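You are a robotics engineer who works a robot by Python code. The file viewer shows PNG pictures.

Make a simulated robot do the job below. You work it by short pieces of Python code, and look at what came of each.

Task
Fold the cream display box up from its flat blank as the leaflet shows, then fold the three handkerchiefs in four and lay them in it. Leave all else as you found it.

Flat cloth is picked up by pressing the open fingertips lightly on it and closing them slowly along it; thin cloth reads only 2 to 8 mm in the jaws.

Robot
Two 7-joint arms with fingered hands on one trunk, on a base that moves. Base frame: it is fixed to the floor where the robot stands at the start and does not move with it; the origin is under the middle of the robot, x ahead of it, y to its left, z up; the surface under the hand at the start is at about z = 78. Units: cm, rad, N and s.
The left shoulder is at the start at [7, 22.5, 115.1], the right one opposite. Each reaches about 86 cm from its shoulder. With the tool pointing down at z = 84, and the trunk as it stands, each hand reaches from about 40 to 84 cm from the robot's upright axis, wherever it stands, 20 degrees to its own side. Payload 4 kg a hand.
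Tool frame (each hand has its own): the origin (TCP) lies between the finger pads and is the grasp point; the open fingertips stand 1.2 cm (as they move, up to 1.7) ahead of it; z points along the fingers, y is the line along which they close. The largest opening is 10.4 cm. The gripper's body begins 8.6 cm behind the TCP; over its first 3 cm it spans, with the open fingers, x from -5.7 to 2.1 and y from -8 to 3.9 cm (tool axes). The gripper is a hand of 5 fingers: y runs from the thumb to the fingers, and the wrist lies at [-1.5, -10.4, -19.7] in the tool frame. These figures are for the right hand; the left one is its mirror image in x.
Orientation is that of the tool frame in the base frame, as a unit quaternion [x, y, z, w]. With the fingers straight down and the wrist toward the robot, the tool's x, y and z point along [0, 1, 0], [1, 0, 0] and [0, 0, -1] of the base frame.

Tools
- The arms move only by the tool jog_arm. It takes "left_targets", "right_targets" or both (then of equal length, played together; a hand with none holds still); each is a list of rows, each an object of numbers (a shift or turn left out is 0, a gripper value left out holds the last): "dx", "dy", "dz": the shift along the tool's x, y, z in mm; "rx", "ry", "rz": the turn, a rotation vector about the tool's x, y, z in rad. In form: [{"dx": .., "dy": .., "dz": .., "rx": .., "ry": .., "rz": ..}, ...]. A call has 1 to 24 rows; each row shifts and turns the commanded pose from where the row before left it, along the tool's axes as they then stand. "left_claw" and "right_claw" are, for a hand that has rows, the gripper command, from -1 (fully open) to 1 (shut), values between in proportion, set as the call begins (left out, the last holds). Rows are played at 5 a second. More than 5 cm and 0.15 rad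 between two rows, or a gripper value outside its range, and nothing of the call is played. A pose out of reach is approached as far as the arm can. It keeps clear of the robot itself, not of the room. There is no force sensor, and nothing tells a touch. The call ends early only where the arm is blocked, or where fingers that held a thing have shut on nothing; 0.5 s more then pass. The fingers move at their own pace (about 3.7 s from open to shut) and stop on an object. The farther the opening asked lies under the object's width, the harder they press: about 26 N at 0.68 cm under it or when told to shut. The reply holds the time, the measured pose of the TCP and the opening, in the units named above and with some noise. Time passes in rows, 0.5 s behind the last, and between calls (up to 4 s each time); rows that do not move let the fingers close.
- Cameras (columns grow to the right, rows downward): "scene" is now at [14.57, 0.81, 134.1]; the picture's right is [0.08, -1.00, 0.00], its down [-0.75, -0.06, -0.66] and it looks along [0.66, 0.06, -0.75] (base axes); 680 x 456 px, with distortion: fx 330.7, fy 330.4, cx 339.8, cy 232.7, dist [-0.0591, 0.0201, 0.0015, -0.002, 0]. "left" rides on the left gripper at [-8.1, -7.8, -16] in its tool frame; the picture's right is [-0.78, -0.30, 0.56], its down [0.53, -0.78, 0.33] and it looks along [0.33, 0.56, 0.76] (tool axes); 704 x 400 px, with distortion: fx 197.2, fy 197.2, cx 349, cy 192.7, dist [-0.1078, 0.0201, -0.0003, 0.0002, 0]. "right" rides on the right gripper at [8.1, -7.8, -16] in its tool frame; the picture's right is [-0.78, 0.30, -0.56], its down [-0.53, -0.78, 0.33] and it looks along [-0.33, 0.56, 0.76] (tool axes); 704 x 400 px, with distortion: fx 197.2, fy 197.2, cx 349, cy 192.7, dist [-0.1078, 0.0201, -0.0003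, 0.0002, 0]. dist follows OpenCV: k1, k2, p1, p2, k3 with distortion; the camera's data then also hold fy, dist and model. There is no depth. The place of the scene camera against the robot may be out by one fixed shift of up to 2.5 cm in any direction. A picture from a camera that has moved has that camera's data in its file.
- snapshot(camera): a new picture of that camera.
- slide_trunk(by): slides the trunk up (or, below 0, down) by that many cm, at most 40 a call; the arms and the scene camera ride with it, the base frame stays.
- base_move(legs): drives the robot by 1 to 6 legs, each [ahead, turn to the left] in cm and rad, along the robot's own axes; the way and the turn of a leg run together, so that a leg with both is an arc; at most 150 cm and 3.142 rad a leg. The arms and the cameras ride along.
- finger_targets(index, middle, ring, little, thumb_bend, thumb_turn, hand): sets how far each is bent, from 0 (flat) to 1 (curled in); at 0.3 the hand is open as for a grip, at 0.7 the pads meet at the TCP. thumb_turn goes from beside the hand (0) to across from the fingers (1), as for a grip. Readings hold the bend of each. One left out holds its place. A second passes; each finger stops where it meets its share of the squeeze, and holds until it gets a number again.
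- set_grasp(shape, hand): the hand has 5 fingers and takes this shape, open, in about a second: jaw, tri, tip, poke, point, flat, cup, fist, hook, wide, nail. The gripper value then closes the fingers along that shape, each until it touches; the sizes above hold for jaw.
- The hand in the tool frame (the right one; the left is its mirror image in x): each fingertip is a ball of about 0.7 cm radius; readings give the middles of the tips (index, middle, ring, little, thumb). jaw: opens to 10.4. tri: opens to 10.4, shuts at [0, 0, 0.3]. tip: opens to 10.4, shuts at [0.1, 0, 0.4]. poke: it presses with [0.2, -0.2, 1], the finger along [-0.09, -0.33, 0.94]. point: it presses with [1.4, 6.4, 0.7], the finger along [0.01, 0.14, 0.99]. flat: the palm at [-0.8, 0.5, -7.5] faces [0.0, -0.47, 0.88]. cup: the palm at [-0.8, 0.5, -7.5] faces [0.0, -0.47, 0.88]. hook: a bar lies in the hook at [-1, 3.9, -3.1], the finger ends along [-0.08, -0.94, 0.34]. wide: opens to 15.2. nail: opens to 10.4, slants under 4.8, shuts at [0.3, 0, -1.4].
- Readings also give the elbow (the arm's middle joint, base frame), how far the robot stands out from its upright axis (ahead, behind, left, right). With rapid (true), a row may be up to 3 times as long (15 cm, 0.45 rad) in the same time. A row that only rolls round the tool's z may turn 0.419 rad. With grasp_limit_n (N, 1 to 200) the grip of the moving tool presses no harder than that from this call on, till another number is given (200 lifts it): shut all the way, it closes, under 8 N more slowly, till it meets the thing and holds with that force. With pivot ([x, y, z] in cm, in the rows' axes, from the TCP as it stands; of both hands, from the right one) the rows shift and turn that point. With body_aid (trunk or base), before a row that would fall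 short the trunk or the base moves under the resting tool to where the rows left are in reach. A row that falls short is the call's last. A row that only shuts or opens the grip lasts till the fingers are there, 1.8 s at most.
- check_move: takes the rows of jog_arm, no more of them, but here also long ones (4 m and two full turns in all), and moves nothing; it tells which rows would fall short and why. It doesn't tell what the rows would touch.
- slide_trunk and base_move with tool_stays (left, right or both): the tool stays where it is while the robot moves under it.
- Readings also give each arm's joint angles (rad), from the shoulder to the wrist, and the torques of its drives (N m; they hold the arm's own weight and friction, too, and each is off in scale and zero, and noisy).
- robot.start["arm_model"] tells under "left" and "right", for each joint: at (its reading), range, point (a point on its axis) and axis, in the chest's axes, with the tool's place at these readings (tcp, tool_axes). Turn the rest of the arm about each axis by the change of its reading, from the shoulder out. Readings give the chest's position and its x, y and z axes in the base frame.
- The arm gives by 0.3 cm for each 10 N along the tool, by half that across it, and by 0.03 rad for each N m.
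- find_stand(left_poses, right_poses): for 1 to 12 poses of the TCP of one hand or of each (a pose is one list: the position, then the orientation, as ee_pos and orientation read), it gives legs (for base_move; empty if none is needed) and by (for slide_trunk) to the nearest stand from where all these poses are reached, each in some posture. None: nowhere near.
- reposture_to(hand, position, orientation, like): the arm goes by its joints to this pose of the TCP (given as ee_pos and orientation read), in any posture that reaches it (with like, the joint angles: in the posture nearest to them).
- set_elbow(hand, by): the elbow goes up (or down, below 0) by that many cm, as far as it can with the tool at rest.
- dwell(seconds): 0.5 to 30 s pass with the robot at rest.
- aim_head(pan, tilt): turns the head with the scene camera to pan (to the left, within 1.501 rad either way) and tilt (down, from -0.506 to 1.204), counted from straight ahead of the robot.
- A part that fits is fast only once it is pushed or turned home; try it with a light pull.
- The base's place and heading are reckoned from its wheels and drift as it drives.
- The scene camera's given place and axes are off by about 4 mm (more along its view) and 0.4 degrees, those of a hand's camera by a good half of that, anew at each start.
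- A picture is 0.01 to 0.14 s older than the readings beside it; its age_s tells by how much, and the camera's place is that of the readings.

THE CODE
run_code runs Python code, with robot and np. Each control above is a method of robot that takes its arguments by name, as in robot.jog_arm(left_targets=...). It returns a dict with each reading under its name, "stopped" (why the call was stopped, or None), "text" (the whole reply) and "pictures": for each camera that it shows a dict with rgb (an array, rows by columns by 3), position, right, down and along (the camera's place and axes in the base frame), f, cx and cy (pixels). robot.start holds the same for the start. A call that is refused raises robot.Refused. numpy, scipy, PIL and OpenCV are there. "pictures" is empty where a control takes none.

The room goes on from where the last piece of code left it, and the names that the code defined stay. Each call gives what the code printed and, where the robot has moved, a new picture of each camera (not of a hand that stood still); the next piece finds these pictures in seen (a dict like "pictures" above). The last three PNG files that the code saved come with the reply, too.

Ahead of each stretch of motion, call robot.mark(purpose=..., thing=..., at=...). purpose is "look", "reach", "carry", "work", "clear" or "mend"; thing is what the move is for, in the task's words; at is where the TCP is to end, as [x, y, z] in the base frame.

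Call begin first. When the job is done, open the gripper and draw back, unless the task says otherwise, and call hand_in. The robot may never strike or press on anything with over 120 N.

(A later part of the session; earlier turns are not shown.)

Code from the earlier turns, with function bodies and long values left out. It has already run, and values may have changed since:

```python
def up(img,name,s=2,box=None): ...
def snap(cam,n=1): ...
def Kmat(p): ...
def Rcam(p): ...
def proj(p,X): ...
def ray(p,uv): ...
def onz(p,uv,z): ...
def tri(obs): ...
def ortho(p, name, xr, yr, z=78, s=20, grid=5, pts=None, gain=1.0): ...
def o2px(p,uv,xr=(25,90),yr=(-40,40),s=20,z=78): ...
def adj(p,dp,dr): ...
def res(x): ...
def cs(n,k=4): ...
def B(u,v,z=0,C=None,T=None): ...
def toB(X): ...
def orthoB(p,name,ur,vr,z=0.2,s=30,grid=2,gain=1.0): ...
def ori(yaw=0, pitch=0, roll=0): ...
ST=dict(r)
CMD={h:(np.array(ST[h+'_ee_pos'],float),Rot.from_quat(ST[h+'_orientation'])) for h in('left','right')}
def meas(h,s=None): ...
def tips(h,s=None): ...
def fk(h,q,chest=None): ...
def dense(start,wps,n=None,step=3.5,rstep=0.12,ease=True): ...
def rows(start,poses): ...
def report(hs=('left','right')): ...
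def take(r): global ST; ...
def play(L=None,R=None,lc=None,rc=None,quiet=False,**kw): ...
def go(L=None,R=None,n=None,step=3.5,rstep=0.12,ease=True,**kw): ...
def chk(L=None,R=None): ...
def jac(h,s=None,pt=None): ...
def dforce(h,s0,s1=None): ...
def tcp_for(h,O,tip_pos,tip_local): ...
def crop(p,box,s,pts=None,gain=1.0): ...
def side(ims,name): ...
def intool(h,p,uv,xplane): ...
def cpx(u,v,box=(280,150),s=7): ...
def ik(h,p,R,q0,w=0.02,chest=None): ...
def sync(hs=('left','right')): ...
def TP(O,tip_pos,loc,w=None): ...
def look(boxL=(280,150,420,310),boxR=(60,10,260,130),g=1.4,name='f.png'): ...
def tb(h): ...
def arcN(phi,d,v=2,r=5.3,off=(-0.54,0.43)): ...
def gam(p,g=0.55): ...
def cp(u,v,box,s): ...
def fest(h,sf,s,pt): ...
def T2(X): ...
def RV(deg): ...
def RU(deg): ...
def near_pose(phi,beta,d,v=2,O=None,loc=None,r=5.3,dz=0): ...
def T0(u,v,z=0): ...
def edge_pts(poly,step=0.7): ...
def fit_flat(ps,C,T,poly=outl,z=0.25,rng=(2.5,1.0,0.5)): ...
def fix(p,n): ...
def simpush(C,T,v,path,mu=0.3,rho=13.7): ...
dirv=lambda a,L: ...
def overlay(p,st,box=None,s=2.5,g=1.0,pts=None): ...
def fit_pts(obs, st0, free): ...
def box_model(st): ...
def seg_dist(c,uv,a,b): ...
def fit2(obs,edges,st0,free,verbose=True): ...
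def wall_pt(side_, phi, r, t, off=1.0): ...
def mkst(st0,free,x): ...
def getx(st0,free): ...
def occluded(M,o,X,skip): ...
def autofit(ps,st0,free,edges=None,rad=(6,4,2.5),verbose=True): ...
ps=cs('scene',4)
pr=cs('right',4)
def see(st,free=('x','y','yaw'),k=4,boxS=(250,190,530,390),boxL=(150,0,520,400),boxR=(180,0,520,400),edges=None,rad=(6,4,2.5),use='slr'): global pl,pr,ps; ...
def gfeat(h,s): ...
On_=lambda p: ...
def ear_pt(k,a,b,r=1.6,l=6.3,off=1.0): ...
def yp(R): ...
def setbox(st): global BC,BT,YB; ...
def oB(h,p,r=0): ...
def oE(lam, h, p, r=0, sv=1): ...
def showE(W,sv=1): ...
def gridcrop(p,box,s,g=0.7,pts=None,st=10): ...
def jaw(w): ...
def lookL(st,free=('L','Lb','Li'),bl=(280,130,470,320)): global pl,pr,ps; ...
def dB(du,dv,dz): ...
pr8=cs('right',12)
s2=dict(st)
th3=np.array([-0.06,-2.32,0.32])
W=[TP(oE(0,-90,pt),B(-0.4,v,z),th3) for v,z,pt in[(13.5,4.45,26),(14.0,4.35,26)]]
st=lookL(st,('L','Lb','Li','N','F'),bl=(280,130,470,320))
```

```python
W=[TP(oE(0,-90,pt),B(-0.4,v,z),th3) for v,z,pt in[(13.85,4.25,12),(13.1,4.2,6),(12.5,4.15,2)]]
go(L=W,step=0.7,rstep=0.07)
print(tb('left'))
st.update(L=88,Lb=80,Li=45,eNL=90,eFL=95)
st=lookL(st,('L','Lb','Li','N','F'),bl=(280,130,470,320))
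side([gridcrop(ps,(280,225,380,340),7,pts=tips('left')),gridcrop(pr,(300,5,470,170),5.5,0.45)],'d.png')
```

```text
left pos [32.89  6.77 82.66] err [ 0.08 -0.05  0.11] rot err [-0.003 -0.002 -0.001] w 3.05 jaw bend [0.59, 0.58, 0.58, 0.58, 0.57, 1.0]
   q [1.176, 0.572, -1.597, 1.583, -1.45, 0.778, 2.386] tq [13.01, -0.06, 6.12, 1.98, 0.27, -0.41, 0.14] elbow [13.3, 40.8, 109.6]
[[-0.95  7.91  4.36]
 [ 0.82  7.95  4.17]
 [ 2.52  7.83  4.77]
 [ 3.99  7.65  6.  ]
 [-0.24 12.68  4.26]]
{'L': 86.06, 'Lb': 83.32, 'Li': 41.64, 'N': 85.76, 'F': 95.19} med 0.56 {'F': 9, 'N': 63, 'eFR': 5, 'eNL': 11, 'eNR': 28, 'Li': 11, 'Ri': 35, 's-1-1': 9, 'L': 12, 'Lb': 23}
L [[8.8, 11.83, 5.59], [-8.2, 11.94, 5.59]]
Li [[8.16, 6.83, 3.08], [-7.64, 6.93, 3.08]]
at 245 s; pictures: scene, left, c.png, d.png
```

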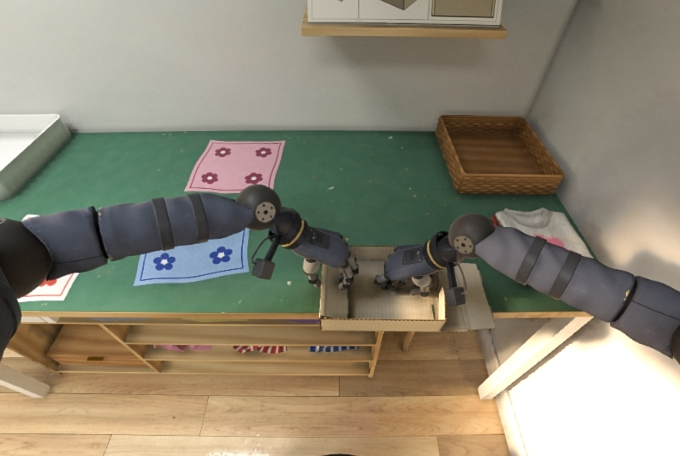

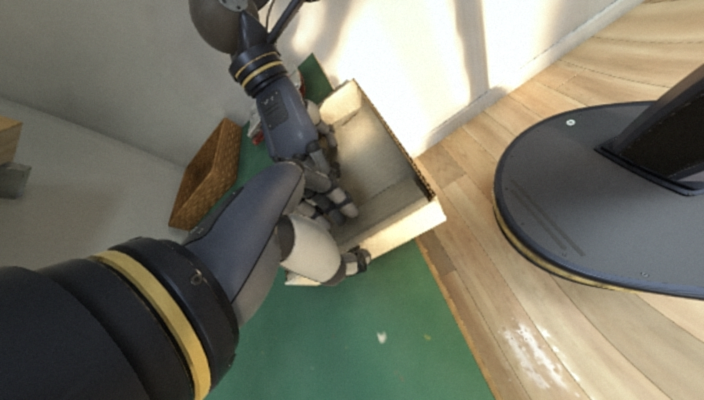

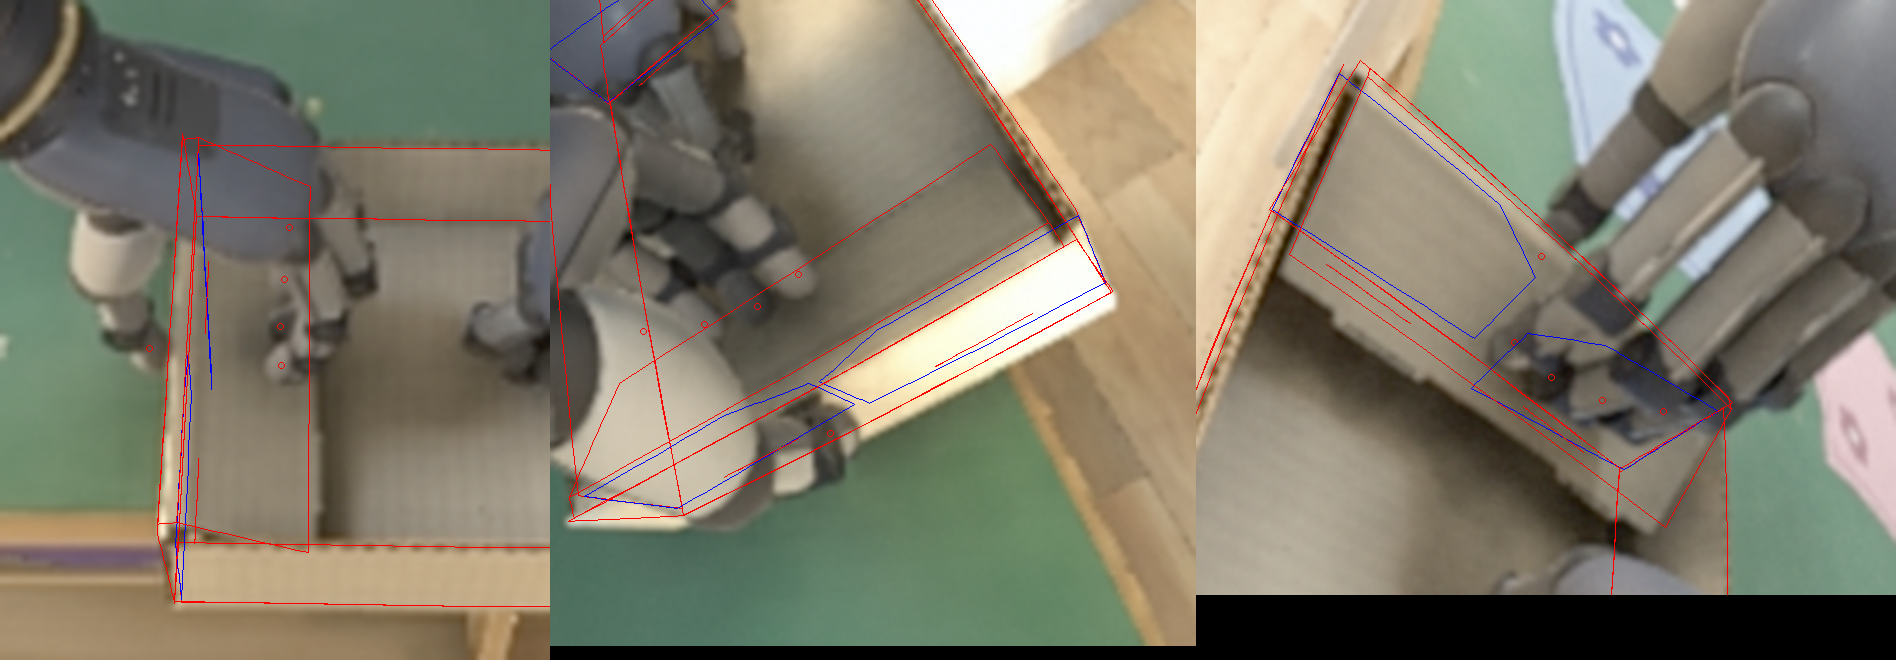

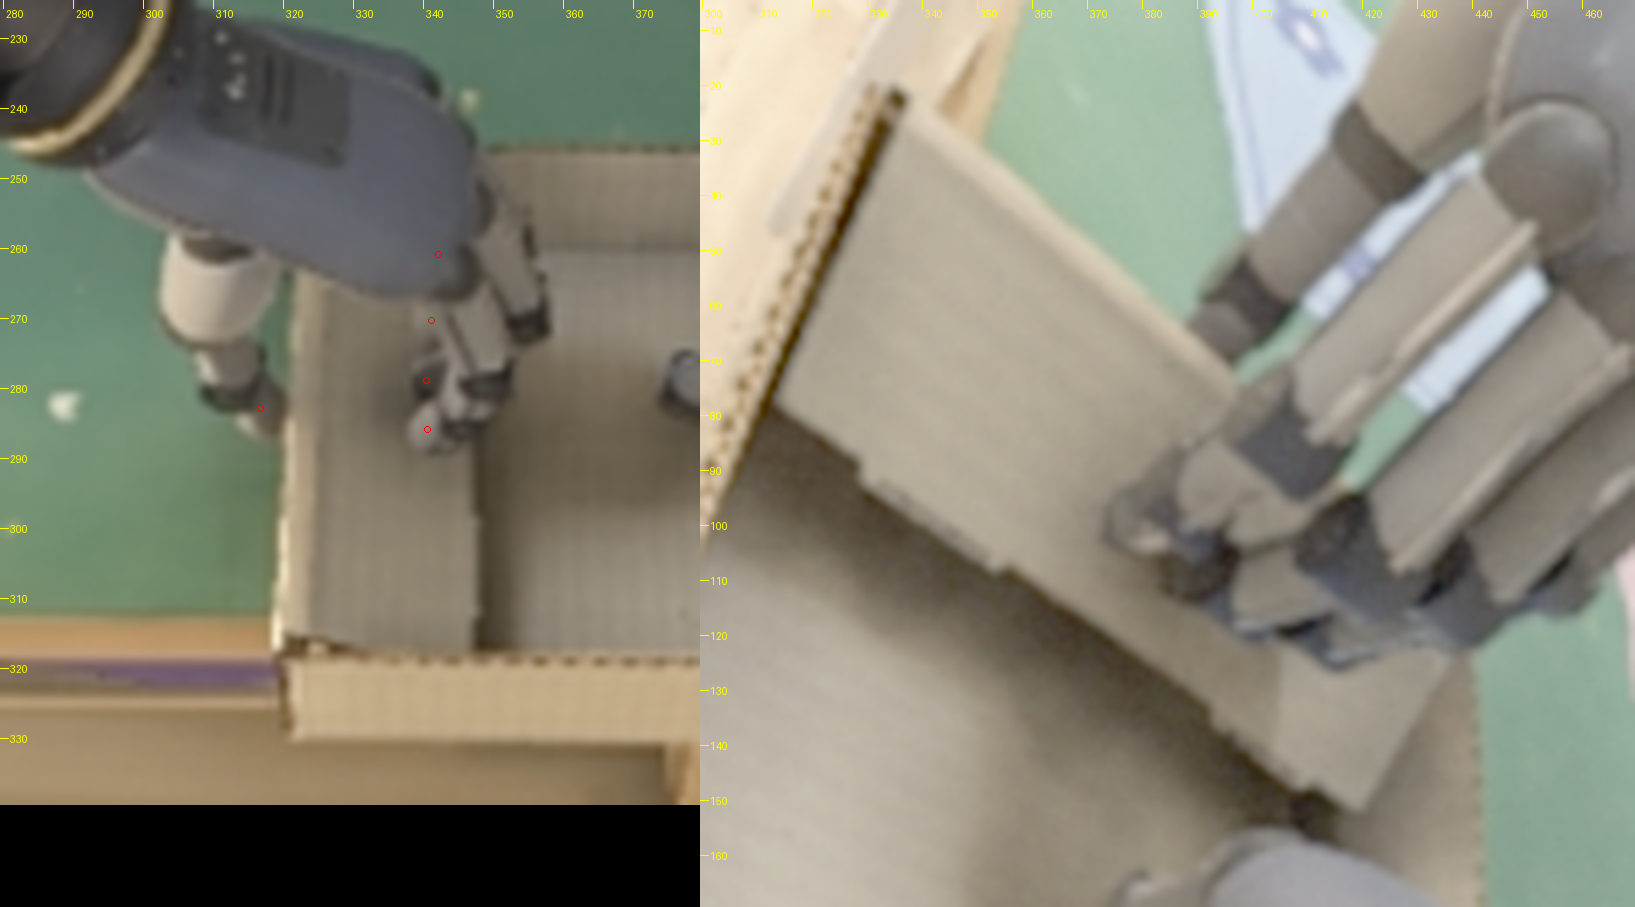

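```python
W=[TP(oE(0,-90,pt),B(-0.4,v,z),th3) for v,z,pt in[(12.45,3.6,-3),(12.6,3.2,-6)]]
go(L=W,n=5,lc=0.52)
print(ST['left_fingertips']);print(tb('left'))
st.update(L=88,Lb=85,Li=65,eNL=90,eFL=90)
st=lookL(st,('L','Lb','Li','N','F'),bl=(280,130,470,320))
side([gridcrop(ps,(280,225,380,340),7,pts=tips('left')),gridcrop(pr,(300,5,470,170),5.5,0.45)],'d.png')
```

```text
left pos [32.9   6.98 81.51] err [0.1  0.1  0.23] rot err [-0.002 -0.001  0.003] w 2.75 jaw bend [0.64, 0.61, 0.64, 0.63, 0.58, 1.0]
   q [1.232, 0.504, -1.67, 1.56, -1.562, 0.841, 2.529] tq [13.01, -2.46, 6.4, 2.55, 0.5, -1.12, 0.13] elbow [15.09, 39.0, 110.6]
[[-0.61, 1.61, 0.3], [1.08, 1.85, 0.4], [2.81, 1.53, -0.05], [4.26, 1.79, -1.29], [0.01, -2.11, 0.2]]
[[-0.83  8.77  3.05]
 [ 0.86  8.55  2.92]
 [ 2.59  8.82  3.41]
 [ 4.04  8.44  4.62]
 [-0.23 12.46  3.53]]
{'L': 90.23, 'Lb': 118.14, 'Li': 32.68, 'N': 85.88, 'F': 89.7} med 0.39 {'F': 16, 'N': 64, 'eNR': 23, 'Ri': 39, 's-1-1': 9, 'L': 12, 'Lb': 31, 'eFR': 7, 'Li': 3, 'eNL': 1}
L [[8.79, 11.45, 5.6], [-8.21, 11.55, 5.6]]
Li [[8.17, 8.41, 0.83], [-7.63, 8.51, 0.83]]
at 247 s; pictures: scene, left, c.png, d.png
```

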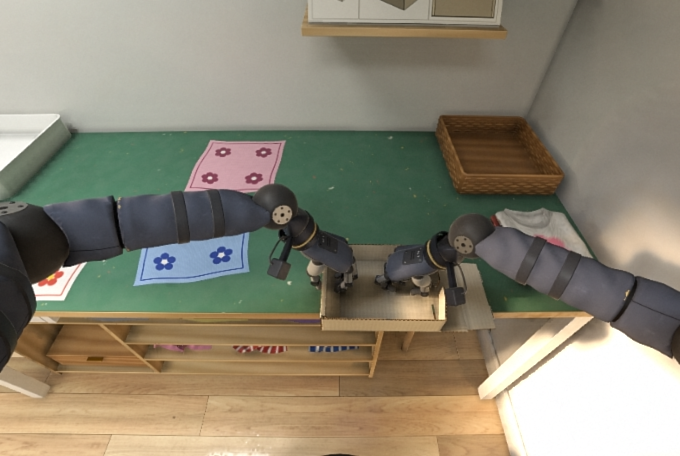

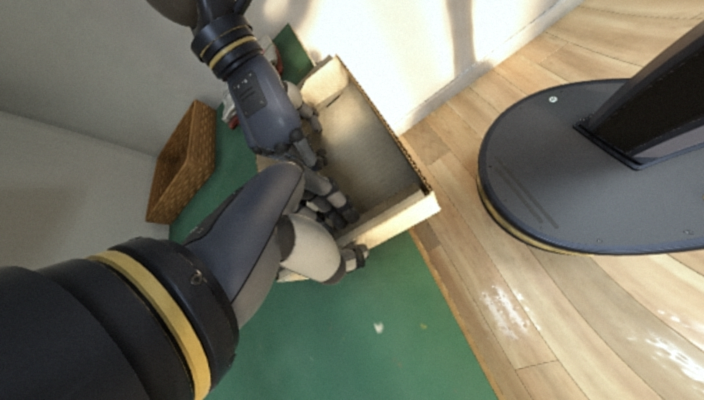

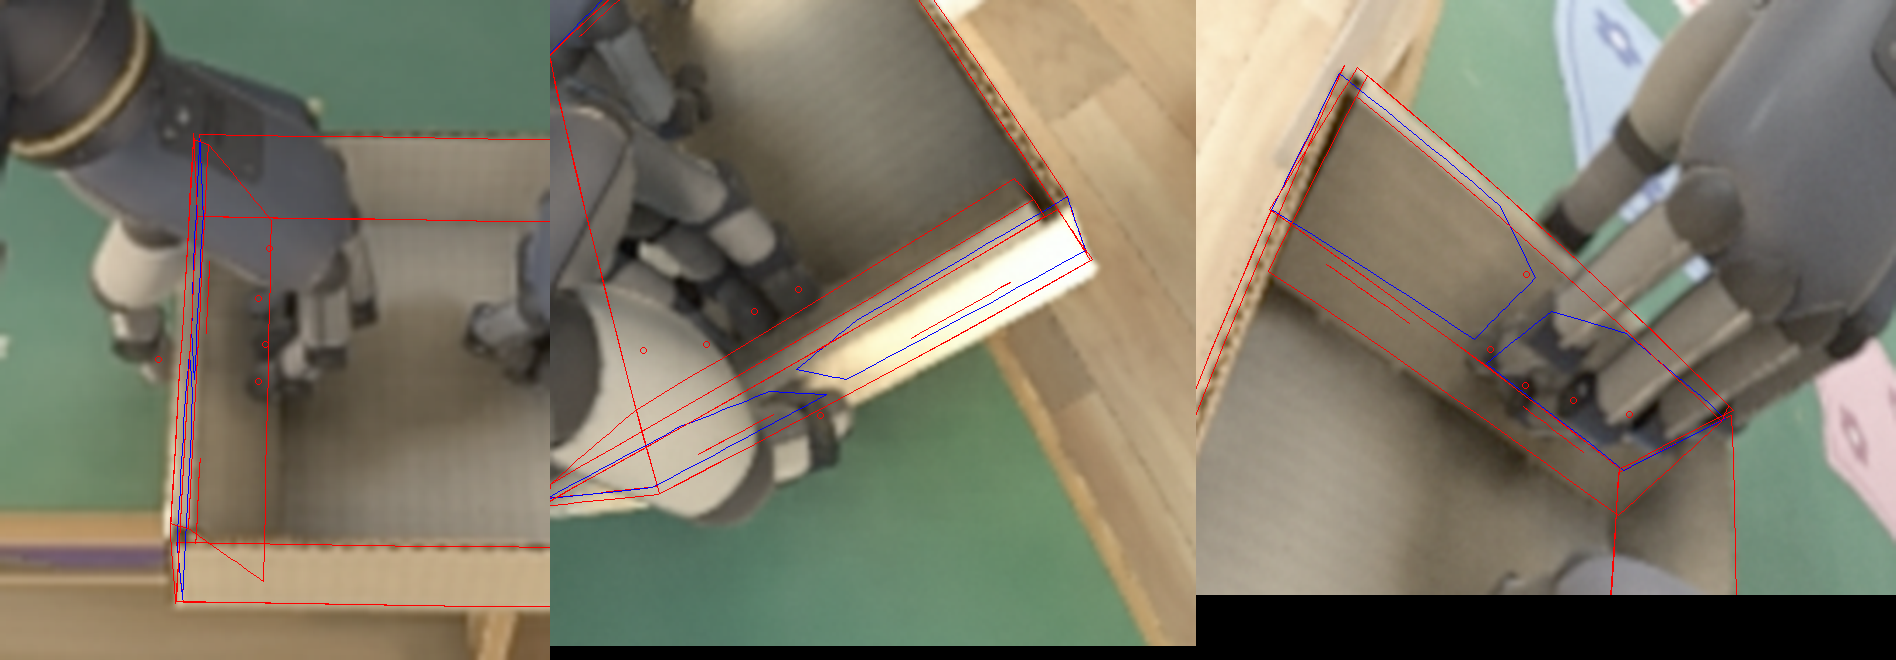

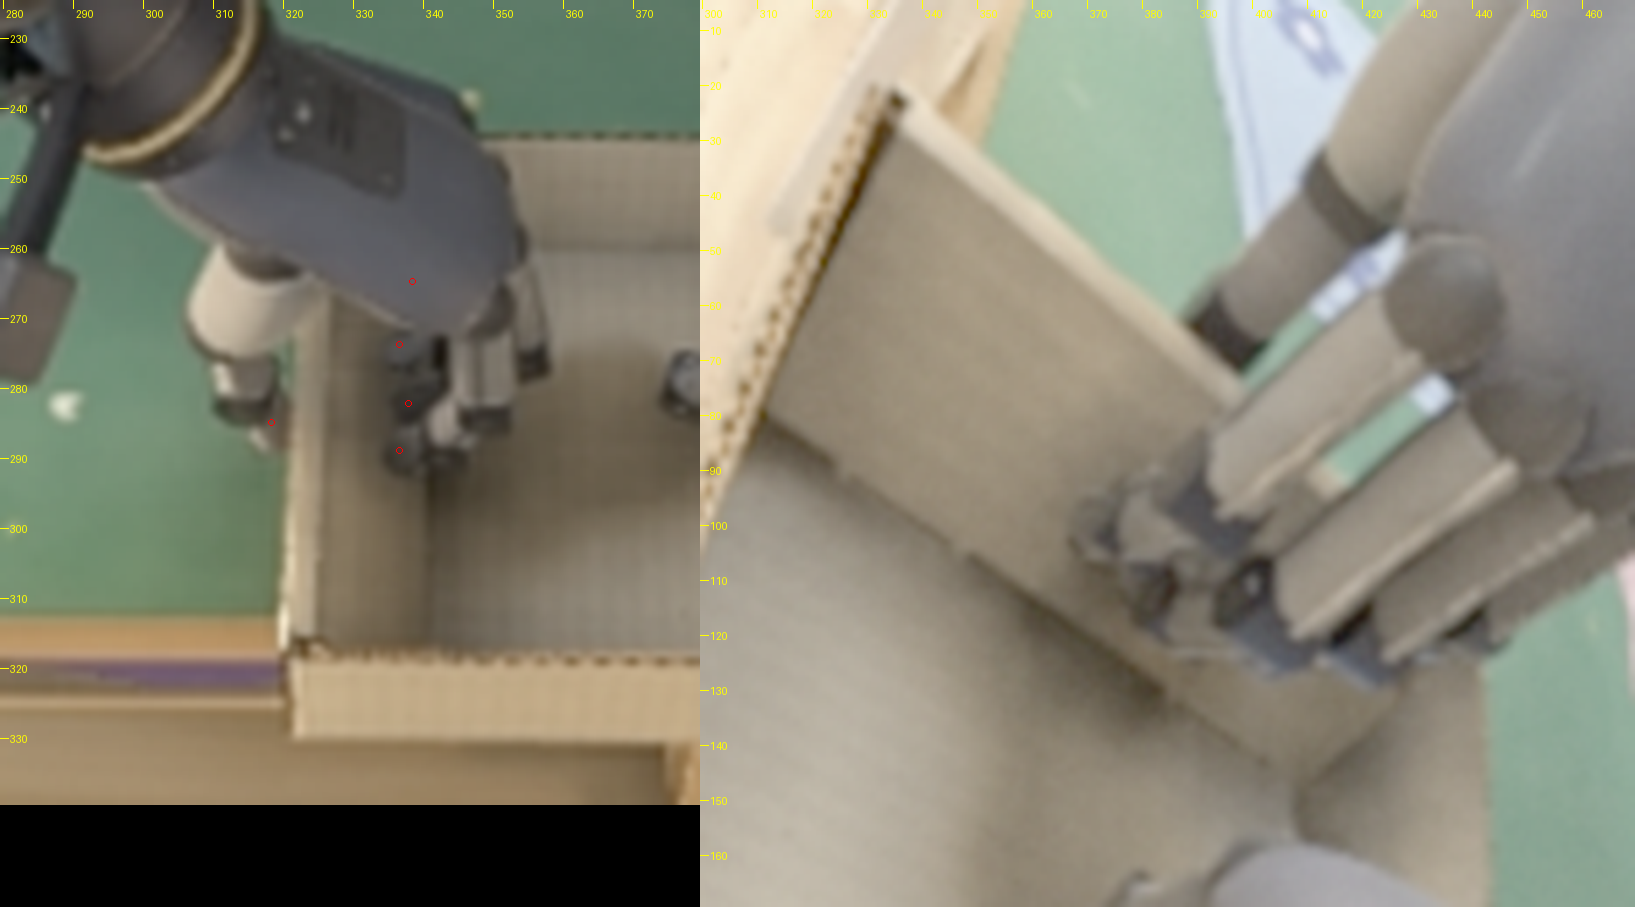

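```python
O=oE(0,-90,-4)
W=[(B(-0.4,11.15,3.2),O)]
robot.mark(purpose='work',thing='left inner wall of the cream display box',at=list(map(float,W[-1][0])))
P_=dense(CMD['left'],W,5,ease=False)
r=play(L=P_+[P_[-1]]*3,lc=1.0)
print(r['text'][:500])
print(ST['left_fingertips']);print(tb('left'))
st.update(L=90,Lb=90,Li=88,eNL=90,eFL=90)
st=lookL(st,('N','F'),bl=(280,130,470,320))
side([gridcrop(ps,(280,225,380,340),7,pts=tips('left')),gridcrop(pr,(300,5,470,170),5.5,0.6)],'d.png')
```

```text
left pos [32.74  7.61 81.44] err [ 0.12 -0.15  0.24] rot err [ 0.003 -0.002 -0.007] w 1.81 jaw bend [0.67, 0.64, 0.66, 0.66, 0.62, 1.0]
   q [1.213, 0.536, -1.653, 1.567, -1.529, 0.827, 2.471] tq [12.2, 1.37, 5.27, 1.51, 0.18, -0.12, 0.14] elbow [14.4, 39.9, 110.3]
time: 248.7
left_ee_pos: [32.74, 7.61, 81.44]
left_orientation: [0.997, 0.064, -0.001, -0.036]
left_width: 1.81
left_shape: jaw
left_bend: [0.67, 0.64, 0.66, 0.66, 0.62, 1.0]
left_fingertips: [[-0.55, 1.36, 0.32], [1.13, 1.47, 0.44], [2.74, 1.26, -0.07], [4.16, 1.47, -1.18], [-0.01, -1.47, 0.17]]
left_joint angles: [1.213, 0.536, -1.653, 1.567, -1.529, 0.827, 2.471]
left_joint torques: [12.2, 1.37, 5.27, 1.51, 0.18, -0.12, 0.14]
left_elbow: [14.4, 39.9, 110.3]
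right_ee_pos: [35.75, -8.19, 77.88]
[[-0.55, 1.36, 0.32], [1.13, 1.47, 0.44], [2.74, 1.26, -0.07], [4.16, 1.47, -1.18], [-0.01, -1.47, 0.17]]
[[-0.86  9.66  3.02]
 [ 0.82  9.54  2.9 ]
 [ 2.43  9.71  3.43]
 [ 3.84  9.41  4.52]
 [-0.3  12.47  3.38]]
{'N': 85.83, 'F': 90.14} med 0.49 {'F': 16, 'N': 62, 'eFR': 6, 'eNL': 11, 'eNR': 27, 'Ri': 33, 's-1-1': 9, 'L': 13, 'Lb': 16, 'eFL': 2}
L [[8.79, 11.47, 5.6], [-8.21, 11.57, 5.6]]
Li [[8.19, 10.64, 0.5], [-7.61, 10.74, 0.5]]
at 249 s; pictures: scene, left, c.png, d.png
```

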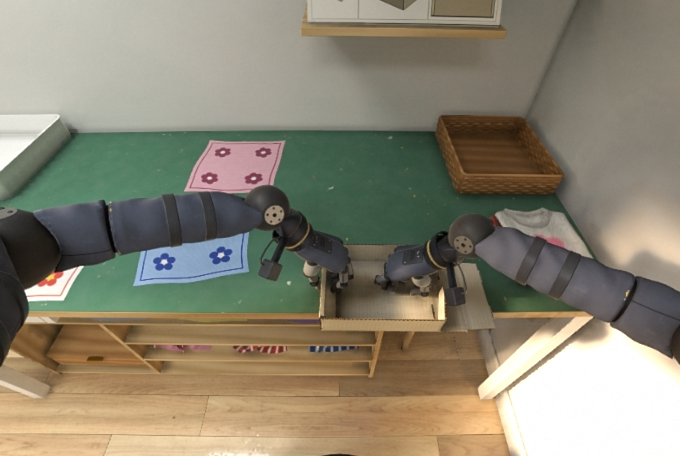

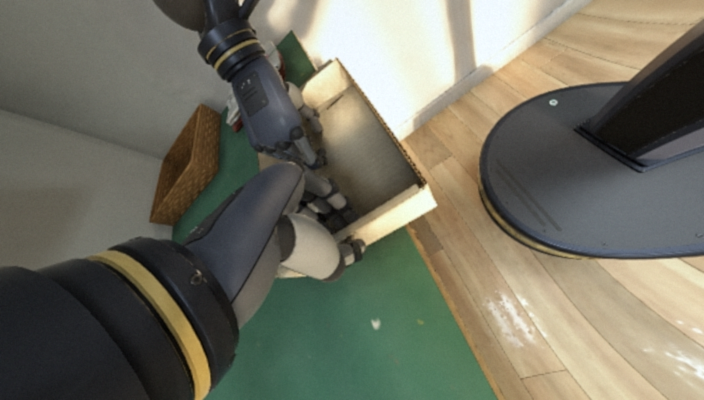

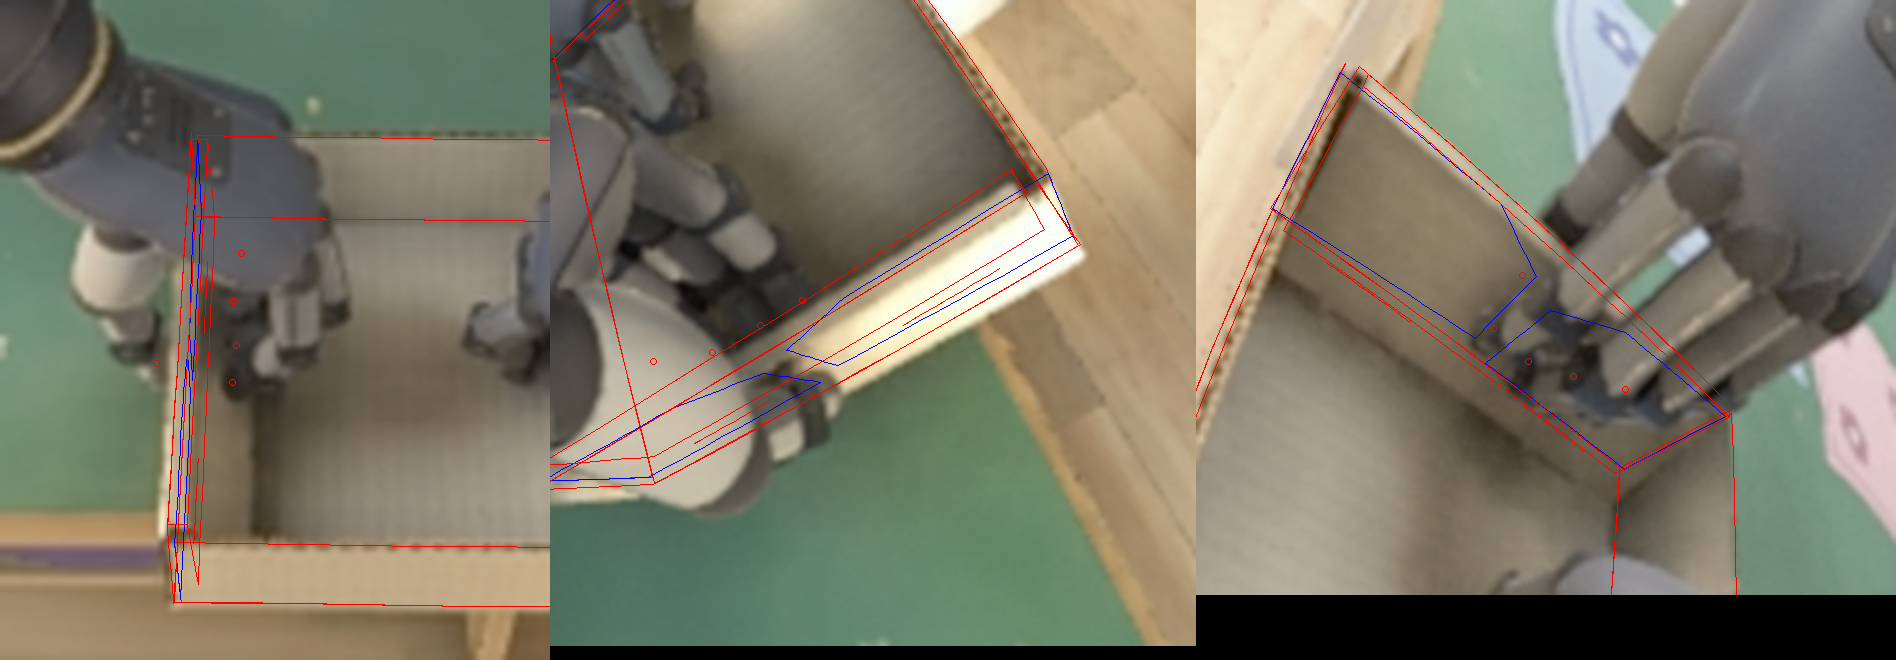

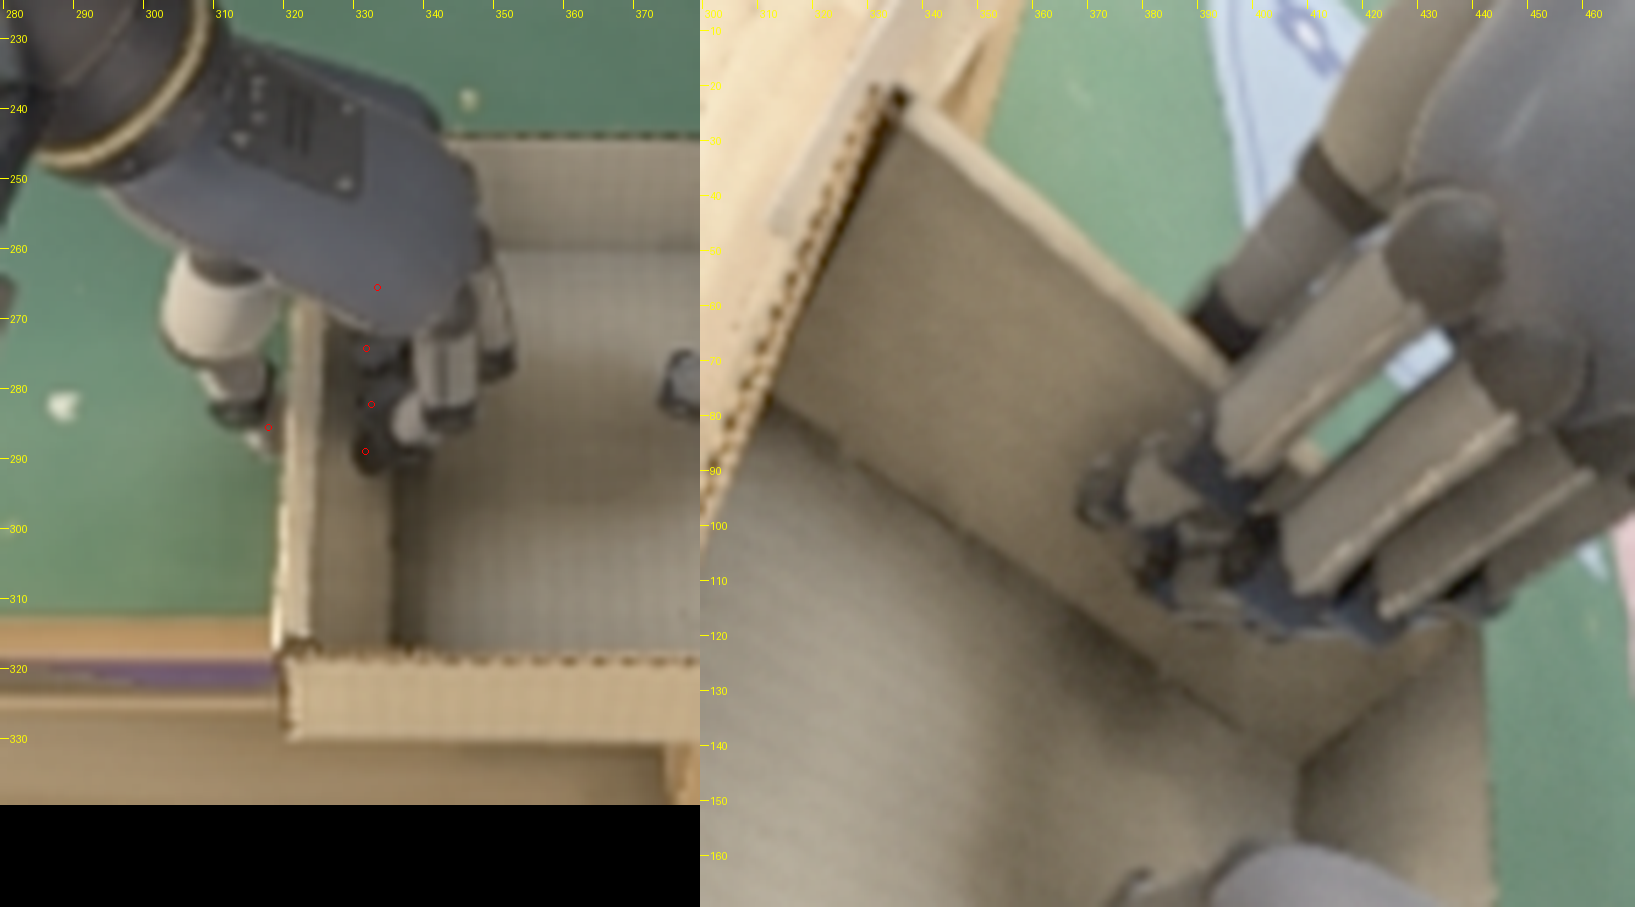

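```python
W=[(B(-0.4,11.2,3.45),oE(0,-90,7))]
r=go(L=W,n=5)
print(ST['left_fingertips']);print(tb('left'))
st=lookL(st,('N','F'),bl=(280,130,470,320))
side([gridcrop(ps,(280,225,380,340),7,pts=tips('left')),gridcrop(pr,(300,5,470,170),5.5,0.6)],'d.png')
```

```text
left pos [32.7   7.86 81.5 ] err [0.08 0.05 0.05] rot err [ 0.01  -0.001 -0.003] w 1.73 jaw bend [0.66, 0.65, 0.65, 0.66, 0.63, 1.0]
   q [1.101, 0.616, -1.548, 1.564, -1.365, 0.749, 2.236] tq [13.39, -0.87, 6.57, 3.57, 0.73, -0.62, 0.25] elbow [11.7, 41.9, 108.1]
[[-0.55, 1.36, 0.32], [1.11, 1.56, 0.33], [2.72, 1.43, 0.0], [4.16, 1.47, -1.18], [0.01, -1.33, 0.12]]
[[-0.86  9.85  3.33]
 [ 0.8   9.65  3.35]
 [ 2.41  9.81  3.67]
 [ 3.84  9.9   4.85]
 [-0.3  12.55  3.23]]
{'N': 85.88, 'F': 90.44} med 0.51 {'F': 19, 'N': 65, 'eFR': 7, 'eNL': 17, 'eNR': 29, 'Ri': 28, 's-1-1': 9, 'L': 17, 'Lb': 18, 'eFL': 3}
L [[8.79, 11.47, 5.6], [-8.21, 11.57, 5.6]]
Li [[8.19, 10.64, 0.5], [-7.61, 10.74, 0.5]]
at 250 s; pictures: scene, left, c.png, d.png
```

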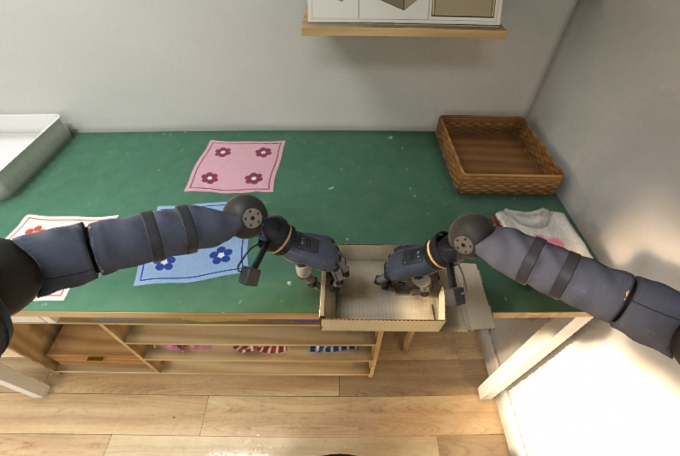

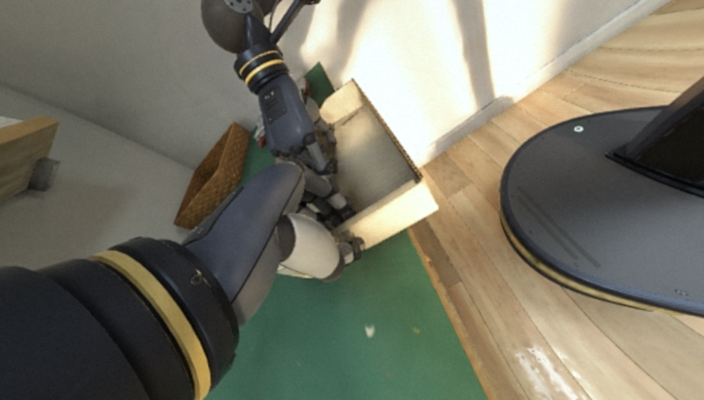

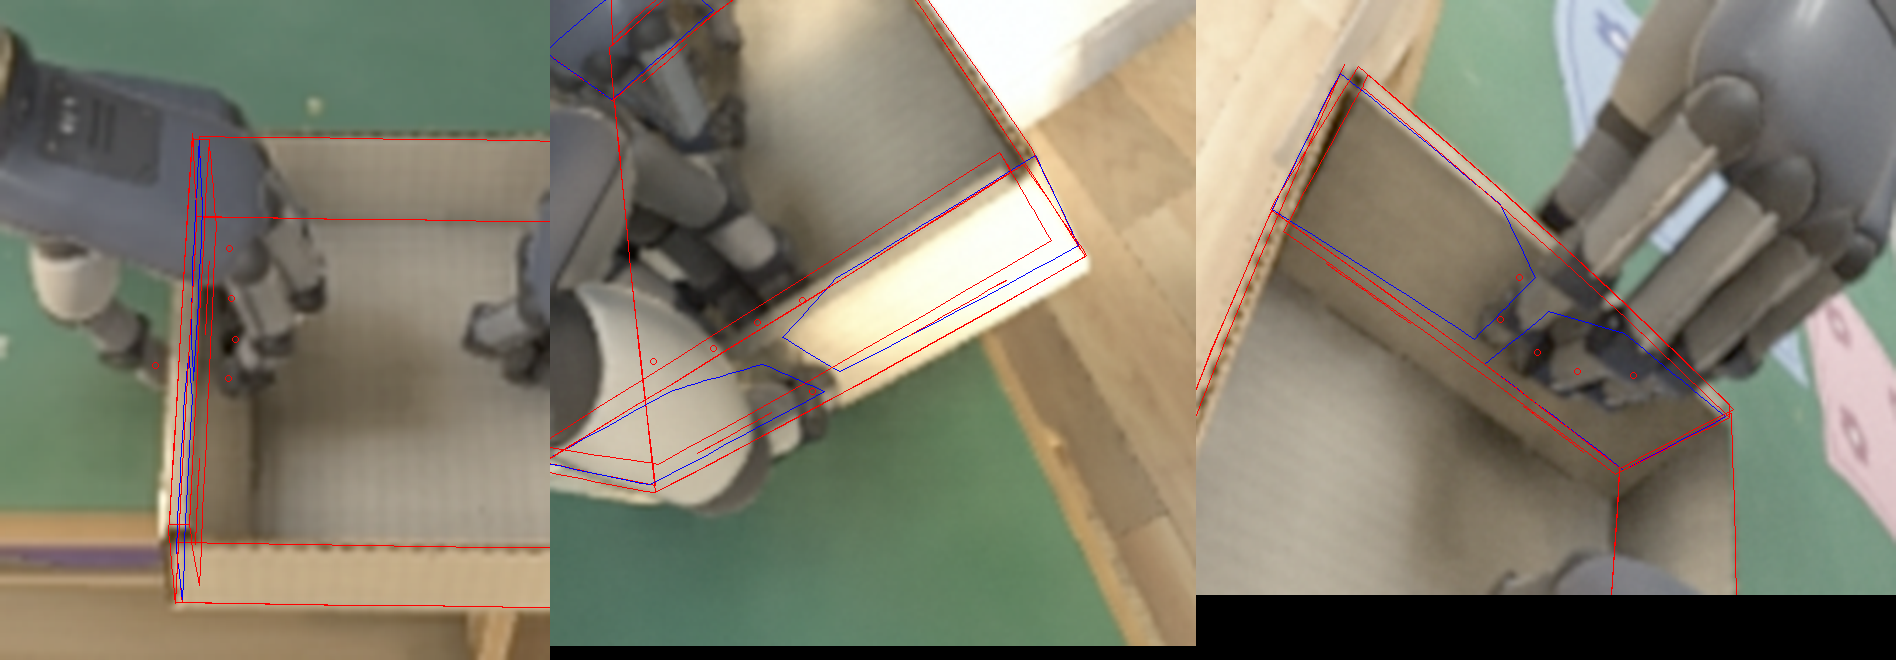

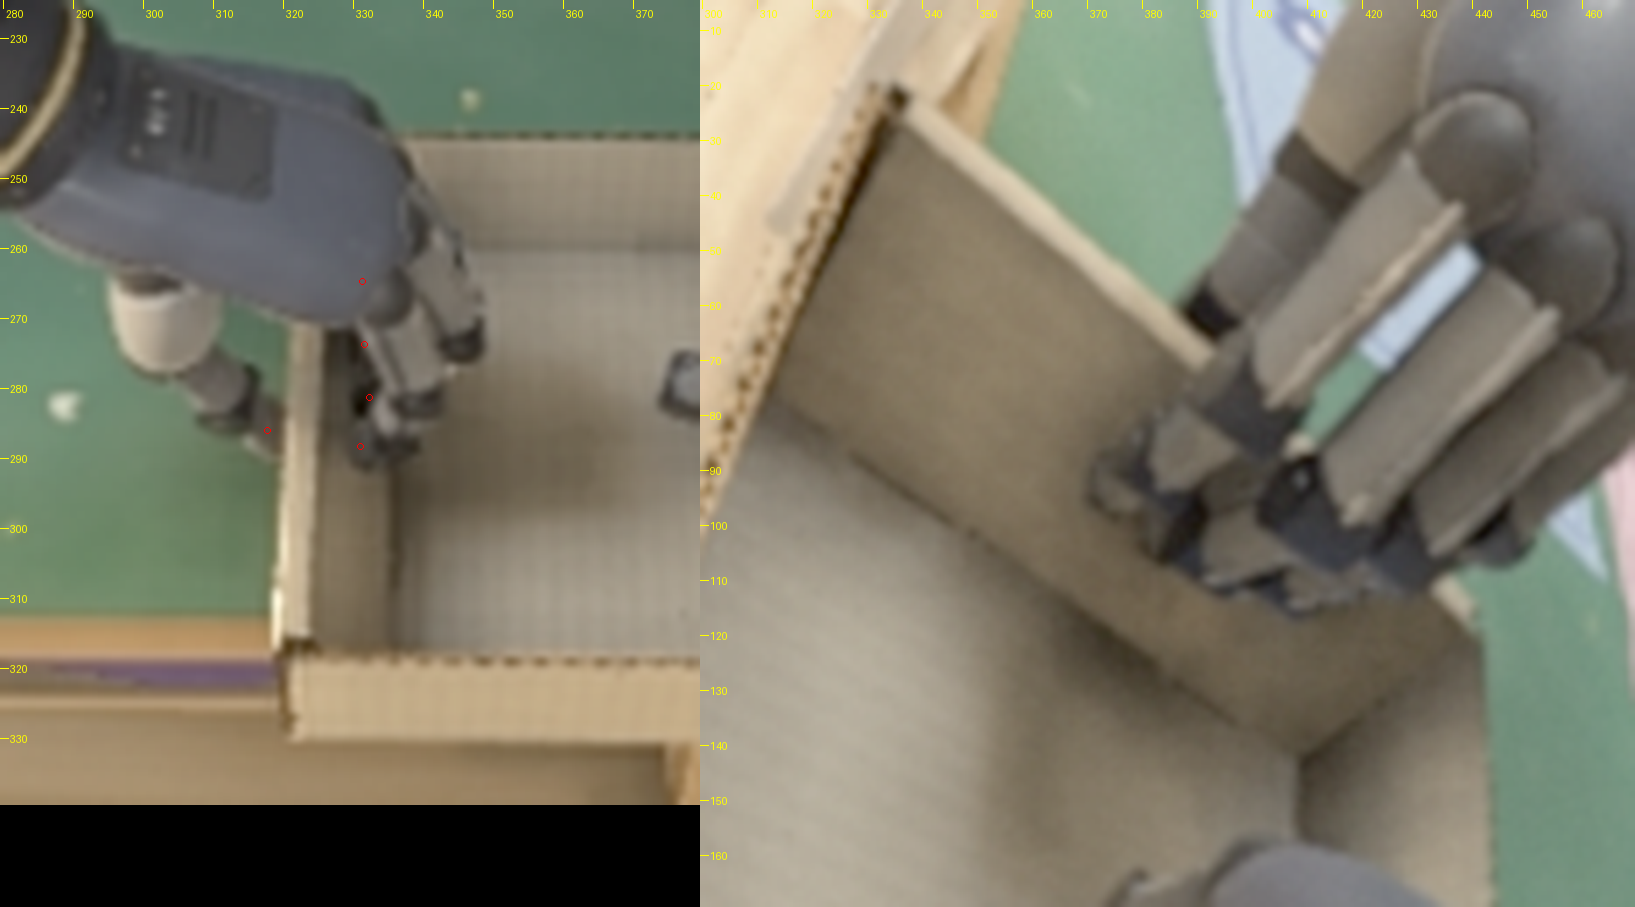

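```python
ps8=cs('scene',16);pr8=cs('right',16);pl8=cs('left',12)
def stretch(p,box,s):
    q=dict(p); a=p['rgb'][box[1]:box[3],box[0]:box[2]].astype(float); lo,hi=np.percentile(a,[2,99])
    q['rgb']=np.clip((p['rgb']-lo)/(hi-lo)*255,0,255).astype(np.uint8); return gridcrop(q,box,s,g=1.0,st=5)
side([stretch(ps8,(312,285,345,333),18),stretch(pr8,(305,10,375,110),9),stretch(pr8,(380,100,450,160),9)],'c.png')
```

```text
at 250 s; pictures: c.png
```

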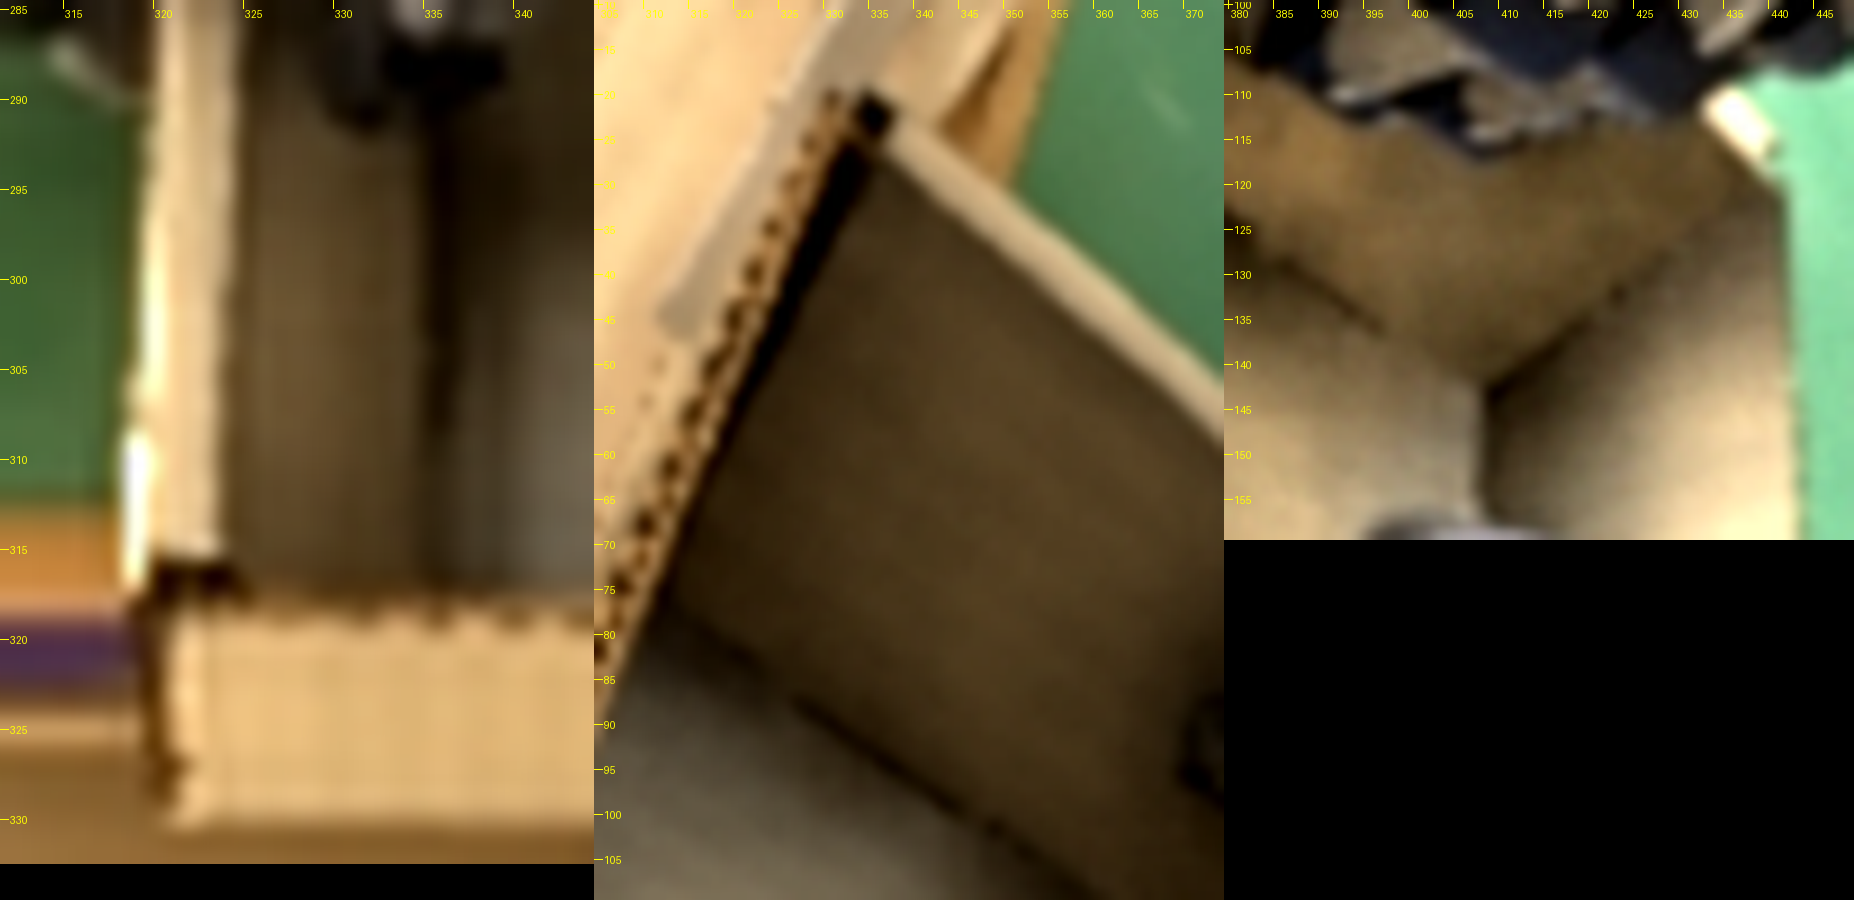

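```python
def line2(pa,a1,a2,pb,b1,b2):
    # 3D line from two image lines; returns points along rays a1,a2 in box frame
    nb=np.cross(ray(pb,b1)[0],ray(pb,b2)[0]); out=[]
    for a in(a1,a2):
        d=ray(pa,a)[0]; t=(np.array(pb['position'])-pa['position'])@nb/(d@nb); out.append(toB(pa['position']+t*d).round(2))
    return out
print('foot',line2(ps8,(335.2,294),(335.4,315),pr8,(314,78.5),(408,142.5)))
print('h2',line2(ps8,(324.7,290),(323.6,314),pr8,(337,27),(374,58)))
print('h1 outer',line2(ps8,(319.8,292),(318.2,314),pr8,(339,21),(374,51.5)))
print('near corner h2',tri([(ps8,(323.6,315.5)),(pr8,(336.5,26.5))]))
print(toB(tri([(ps8,(323.6,315.5)),(pr8,(336.5,26.5))])[0]))
```

```text
foot [array([-0.51,  9.04,  0.53]), array([-5.32,  8.91,  0.59])]
h2 [array([-2.53, 10.99,  5.38]), array([-7.61, 10.99,  5.37])]
h1 outer [array([-3.  , 11.91,  5.4 ]), array([-7.64, 11.97,  5.41])]
near corner h2 (array([25.23979033,  6.58829843, 83.36075436]), [array([-0. , -0.2]), array([-0.3, -0. ])])
[-7.8728625  10.9849196   5.36075436]
at 250 s; pictures: none, as the robot has not moved
```

```python
W=[(B(-0.4,10.7,2.9),oE(0,-90,0)),(B(-0.4,10.4,1.7),oE(0,-90,-2))]
robot.mark(purpose='work',thing='left inner wall of the cream display box',at=list(map(float,B(-0.4,11.2,1.9))))
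go(L=W,n=6,lc=0.46)
print(tb('left'))
W=[(B(-0.4,11.2,1.85),oE(0,-90,3))]
P_=dense(CMD['left'],W,5,ease=False)
r=play(L=P_+[P_[-1]]*4,lc=1.0)
print(ST['left_fingertips']);print(tb('left'))
st=lookL(st,('N','F'),bl=(280,130,470,320))
side([gridcrop(ps,(280,225,380,340),7,pts=tips('left')),gridcrop(pr,(300,5,470,170),5.5,0.6)],'d.png')
```

```text
left pos [32.8   7.06 79.7 ] err [0.08 0.04 0.  ] rot err [ 0.001 -0.     0.003] w 2.67 jaw bend [0.62, 0.61, 0.63, 0.63, 0.59, 1.0]
   q [1.166, 0.525, -1.644, 1.532, -1.52, 0.784, 2.428] tq [14.15, -1.48, 6.63, 3.78, 0.65, -1.06, 0.21] elbow [14.0, 39.5, 109.0]
[[-0.92  8.61  1.35]
 [ 0.83  8.52  1.32]
 [ 2.45  8.7   1.58]
 [ 3.87  8.56  2.85]
 [-0.32 12.6   1.46]]
left pos [32.66  8.11 79.6 ] err [ 0.04  0.3  -0.25] rot err [ 0.01   0.    -0.001] w 1.24 jaw bend [0.7, 0.69, 0.68, 0.69, 0.65, 1.0]
   q [1.114, 0.583, -1.595, 1.538, -1.438, 0.752, 2.297] tq [14.89, -2.39, 8.85, 4.67, 1.35, -1.33, 0.21] elbow [12.4, 41.0, 108.1]
[[-0.52, 0.87, 0.23], [1.08, 1.01, 0.19], [2.69, 1.08, -0.12], [4.3, 1.08, -1.11], [-0.02, -0.89, 0.07]]
[[-0.84 10.62  1.41]
 [ 0.76 10.48  1.45]
 [ 2.37 10.42  1.77]
 [ 3.98 10.46  2.76]
 [-0.33 12.38  1.49]]
{'N': 85.49, 'F': 88.97} med 0.46 {'F': 24, 'N': 64, 'eFR': 6, 'eNR': 27, 'Ri': 29, 's-1-1': 9, 'L': 13, 'Lb': 21, 'eFL': 3, 'eNL': 9}
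L [[8.79, 11.47, 5.6], [-8.21, 11.57, 5.6]]
Li [[8.19, 10.64, 0.5], [-7.61, 10.74, 0.5]]
at 254 s; pictures: scene, left, c.png, d.png
```

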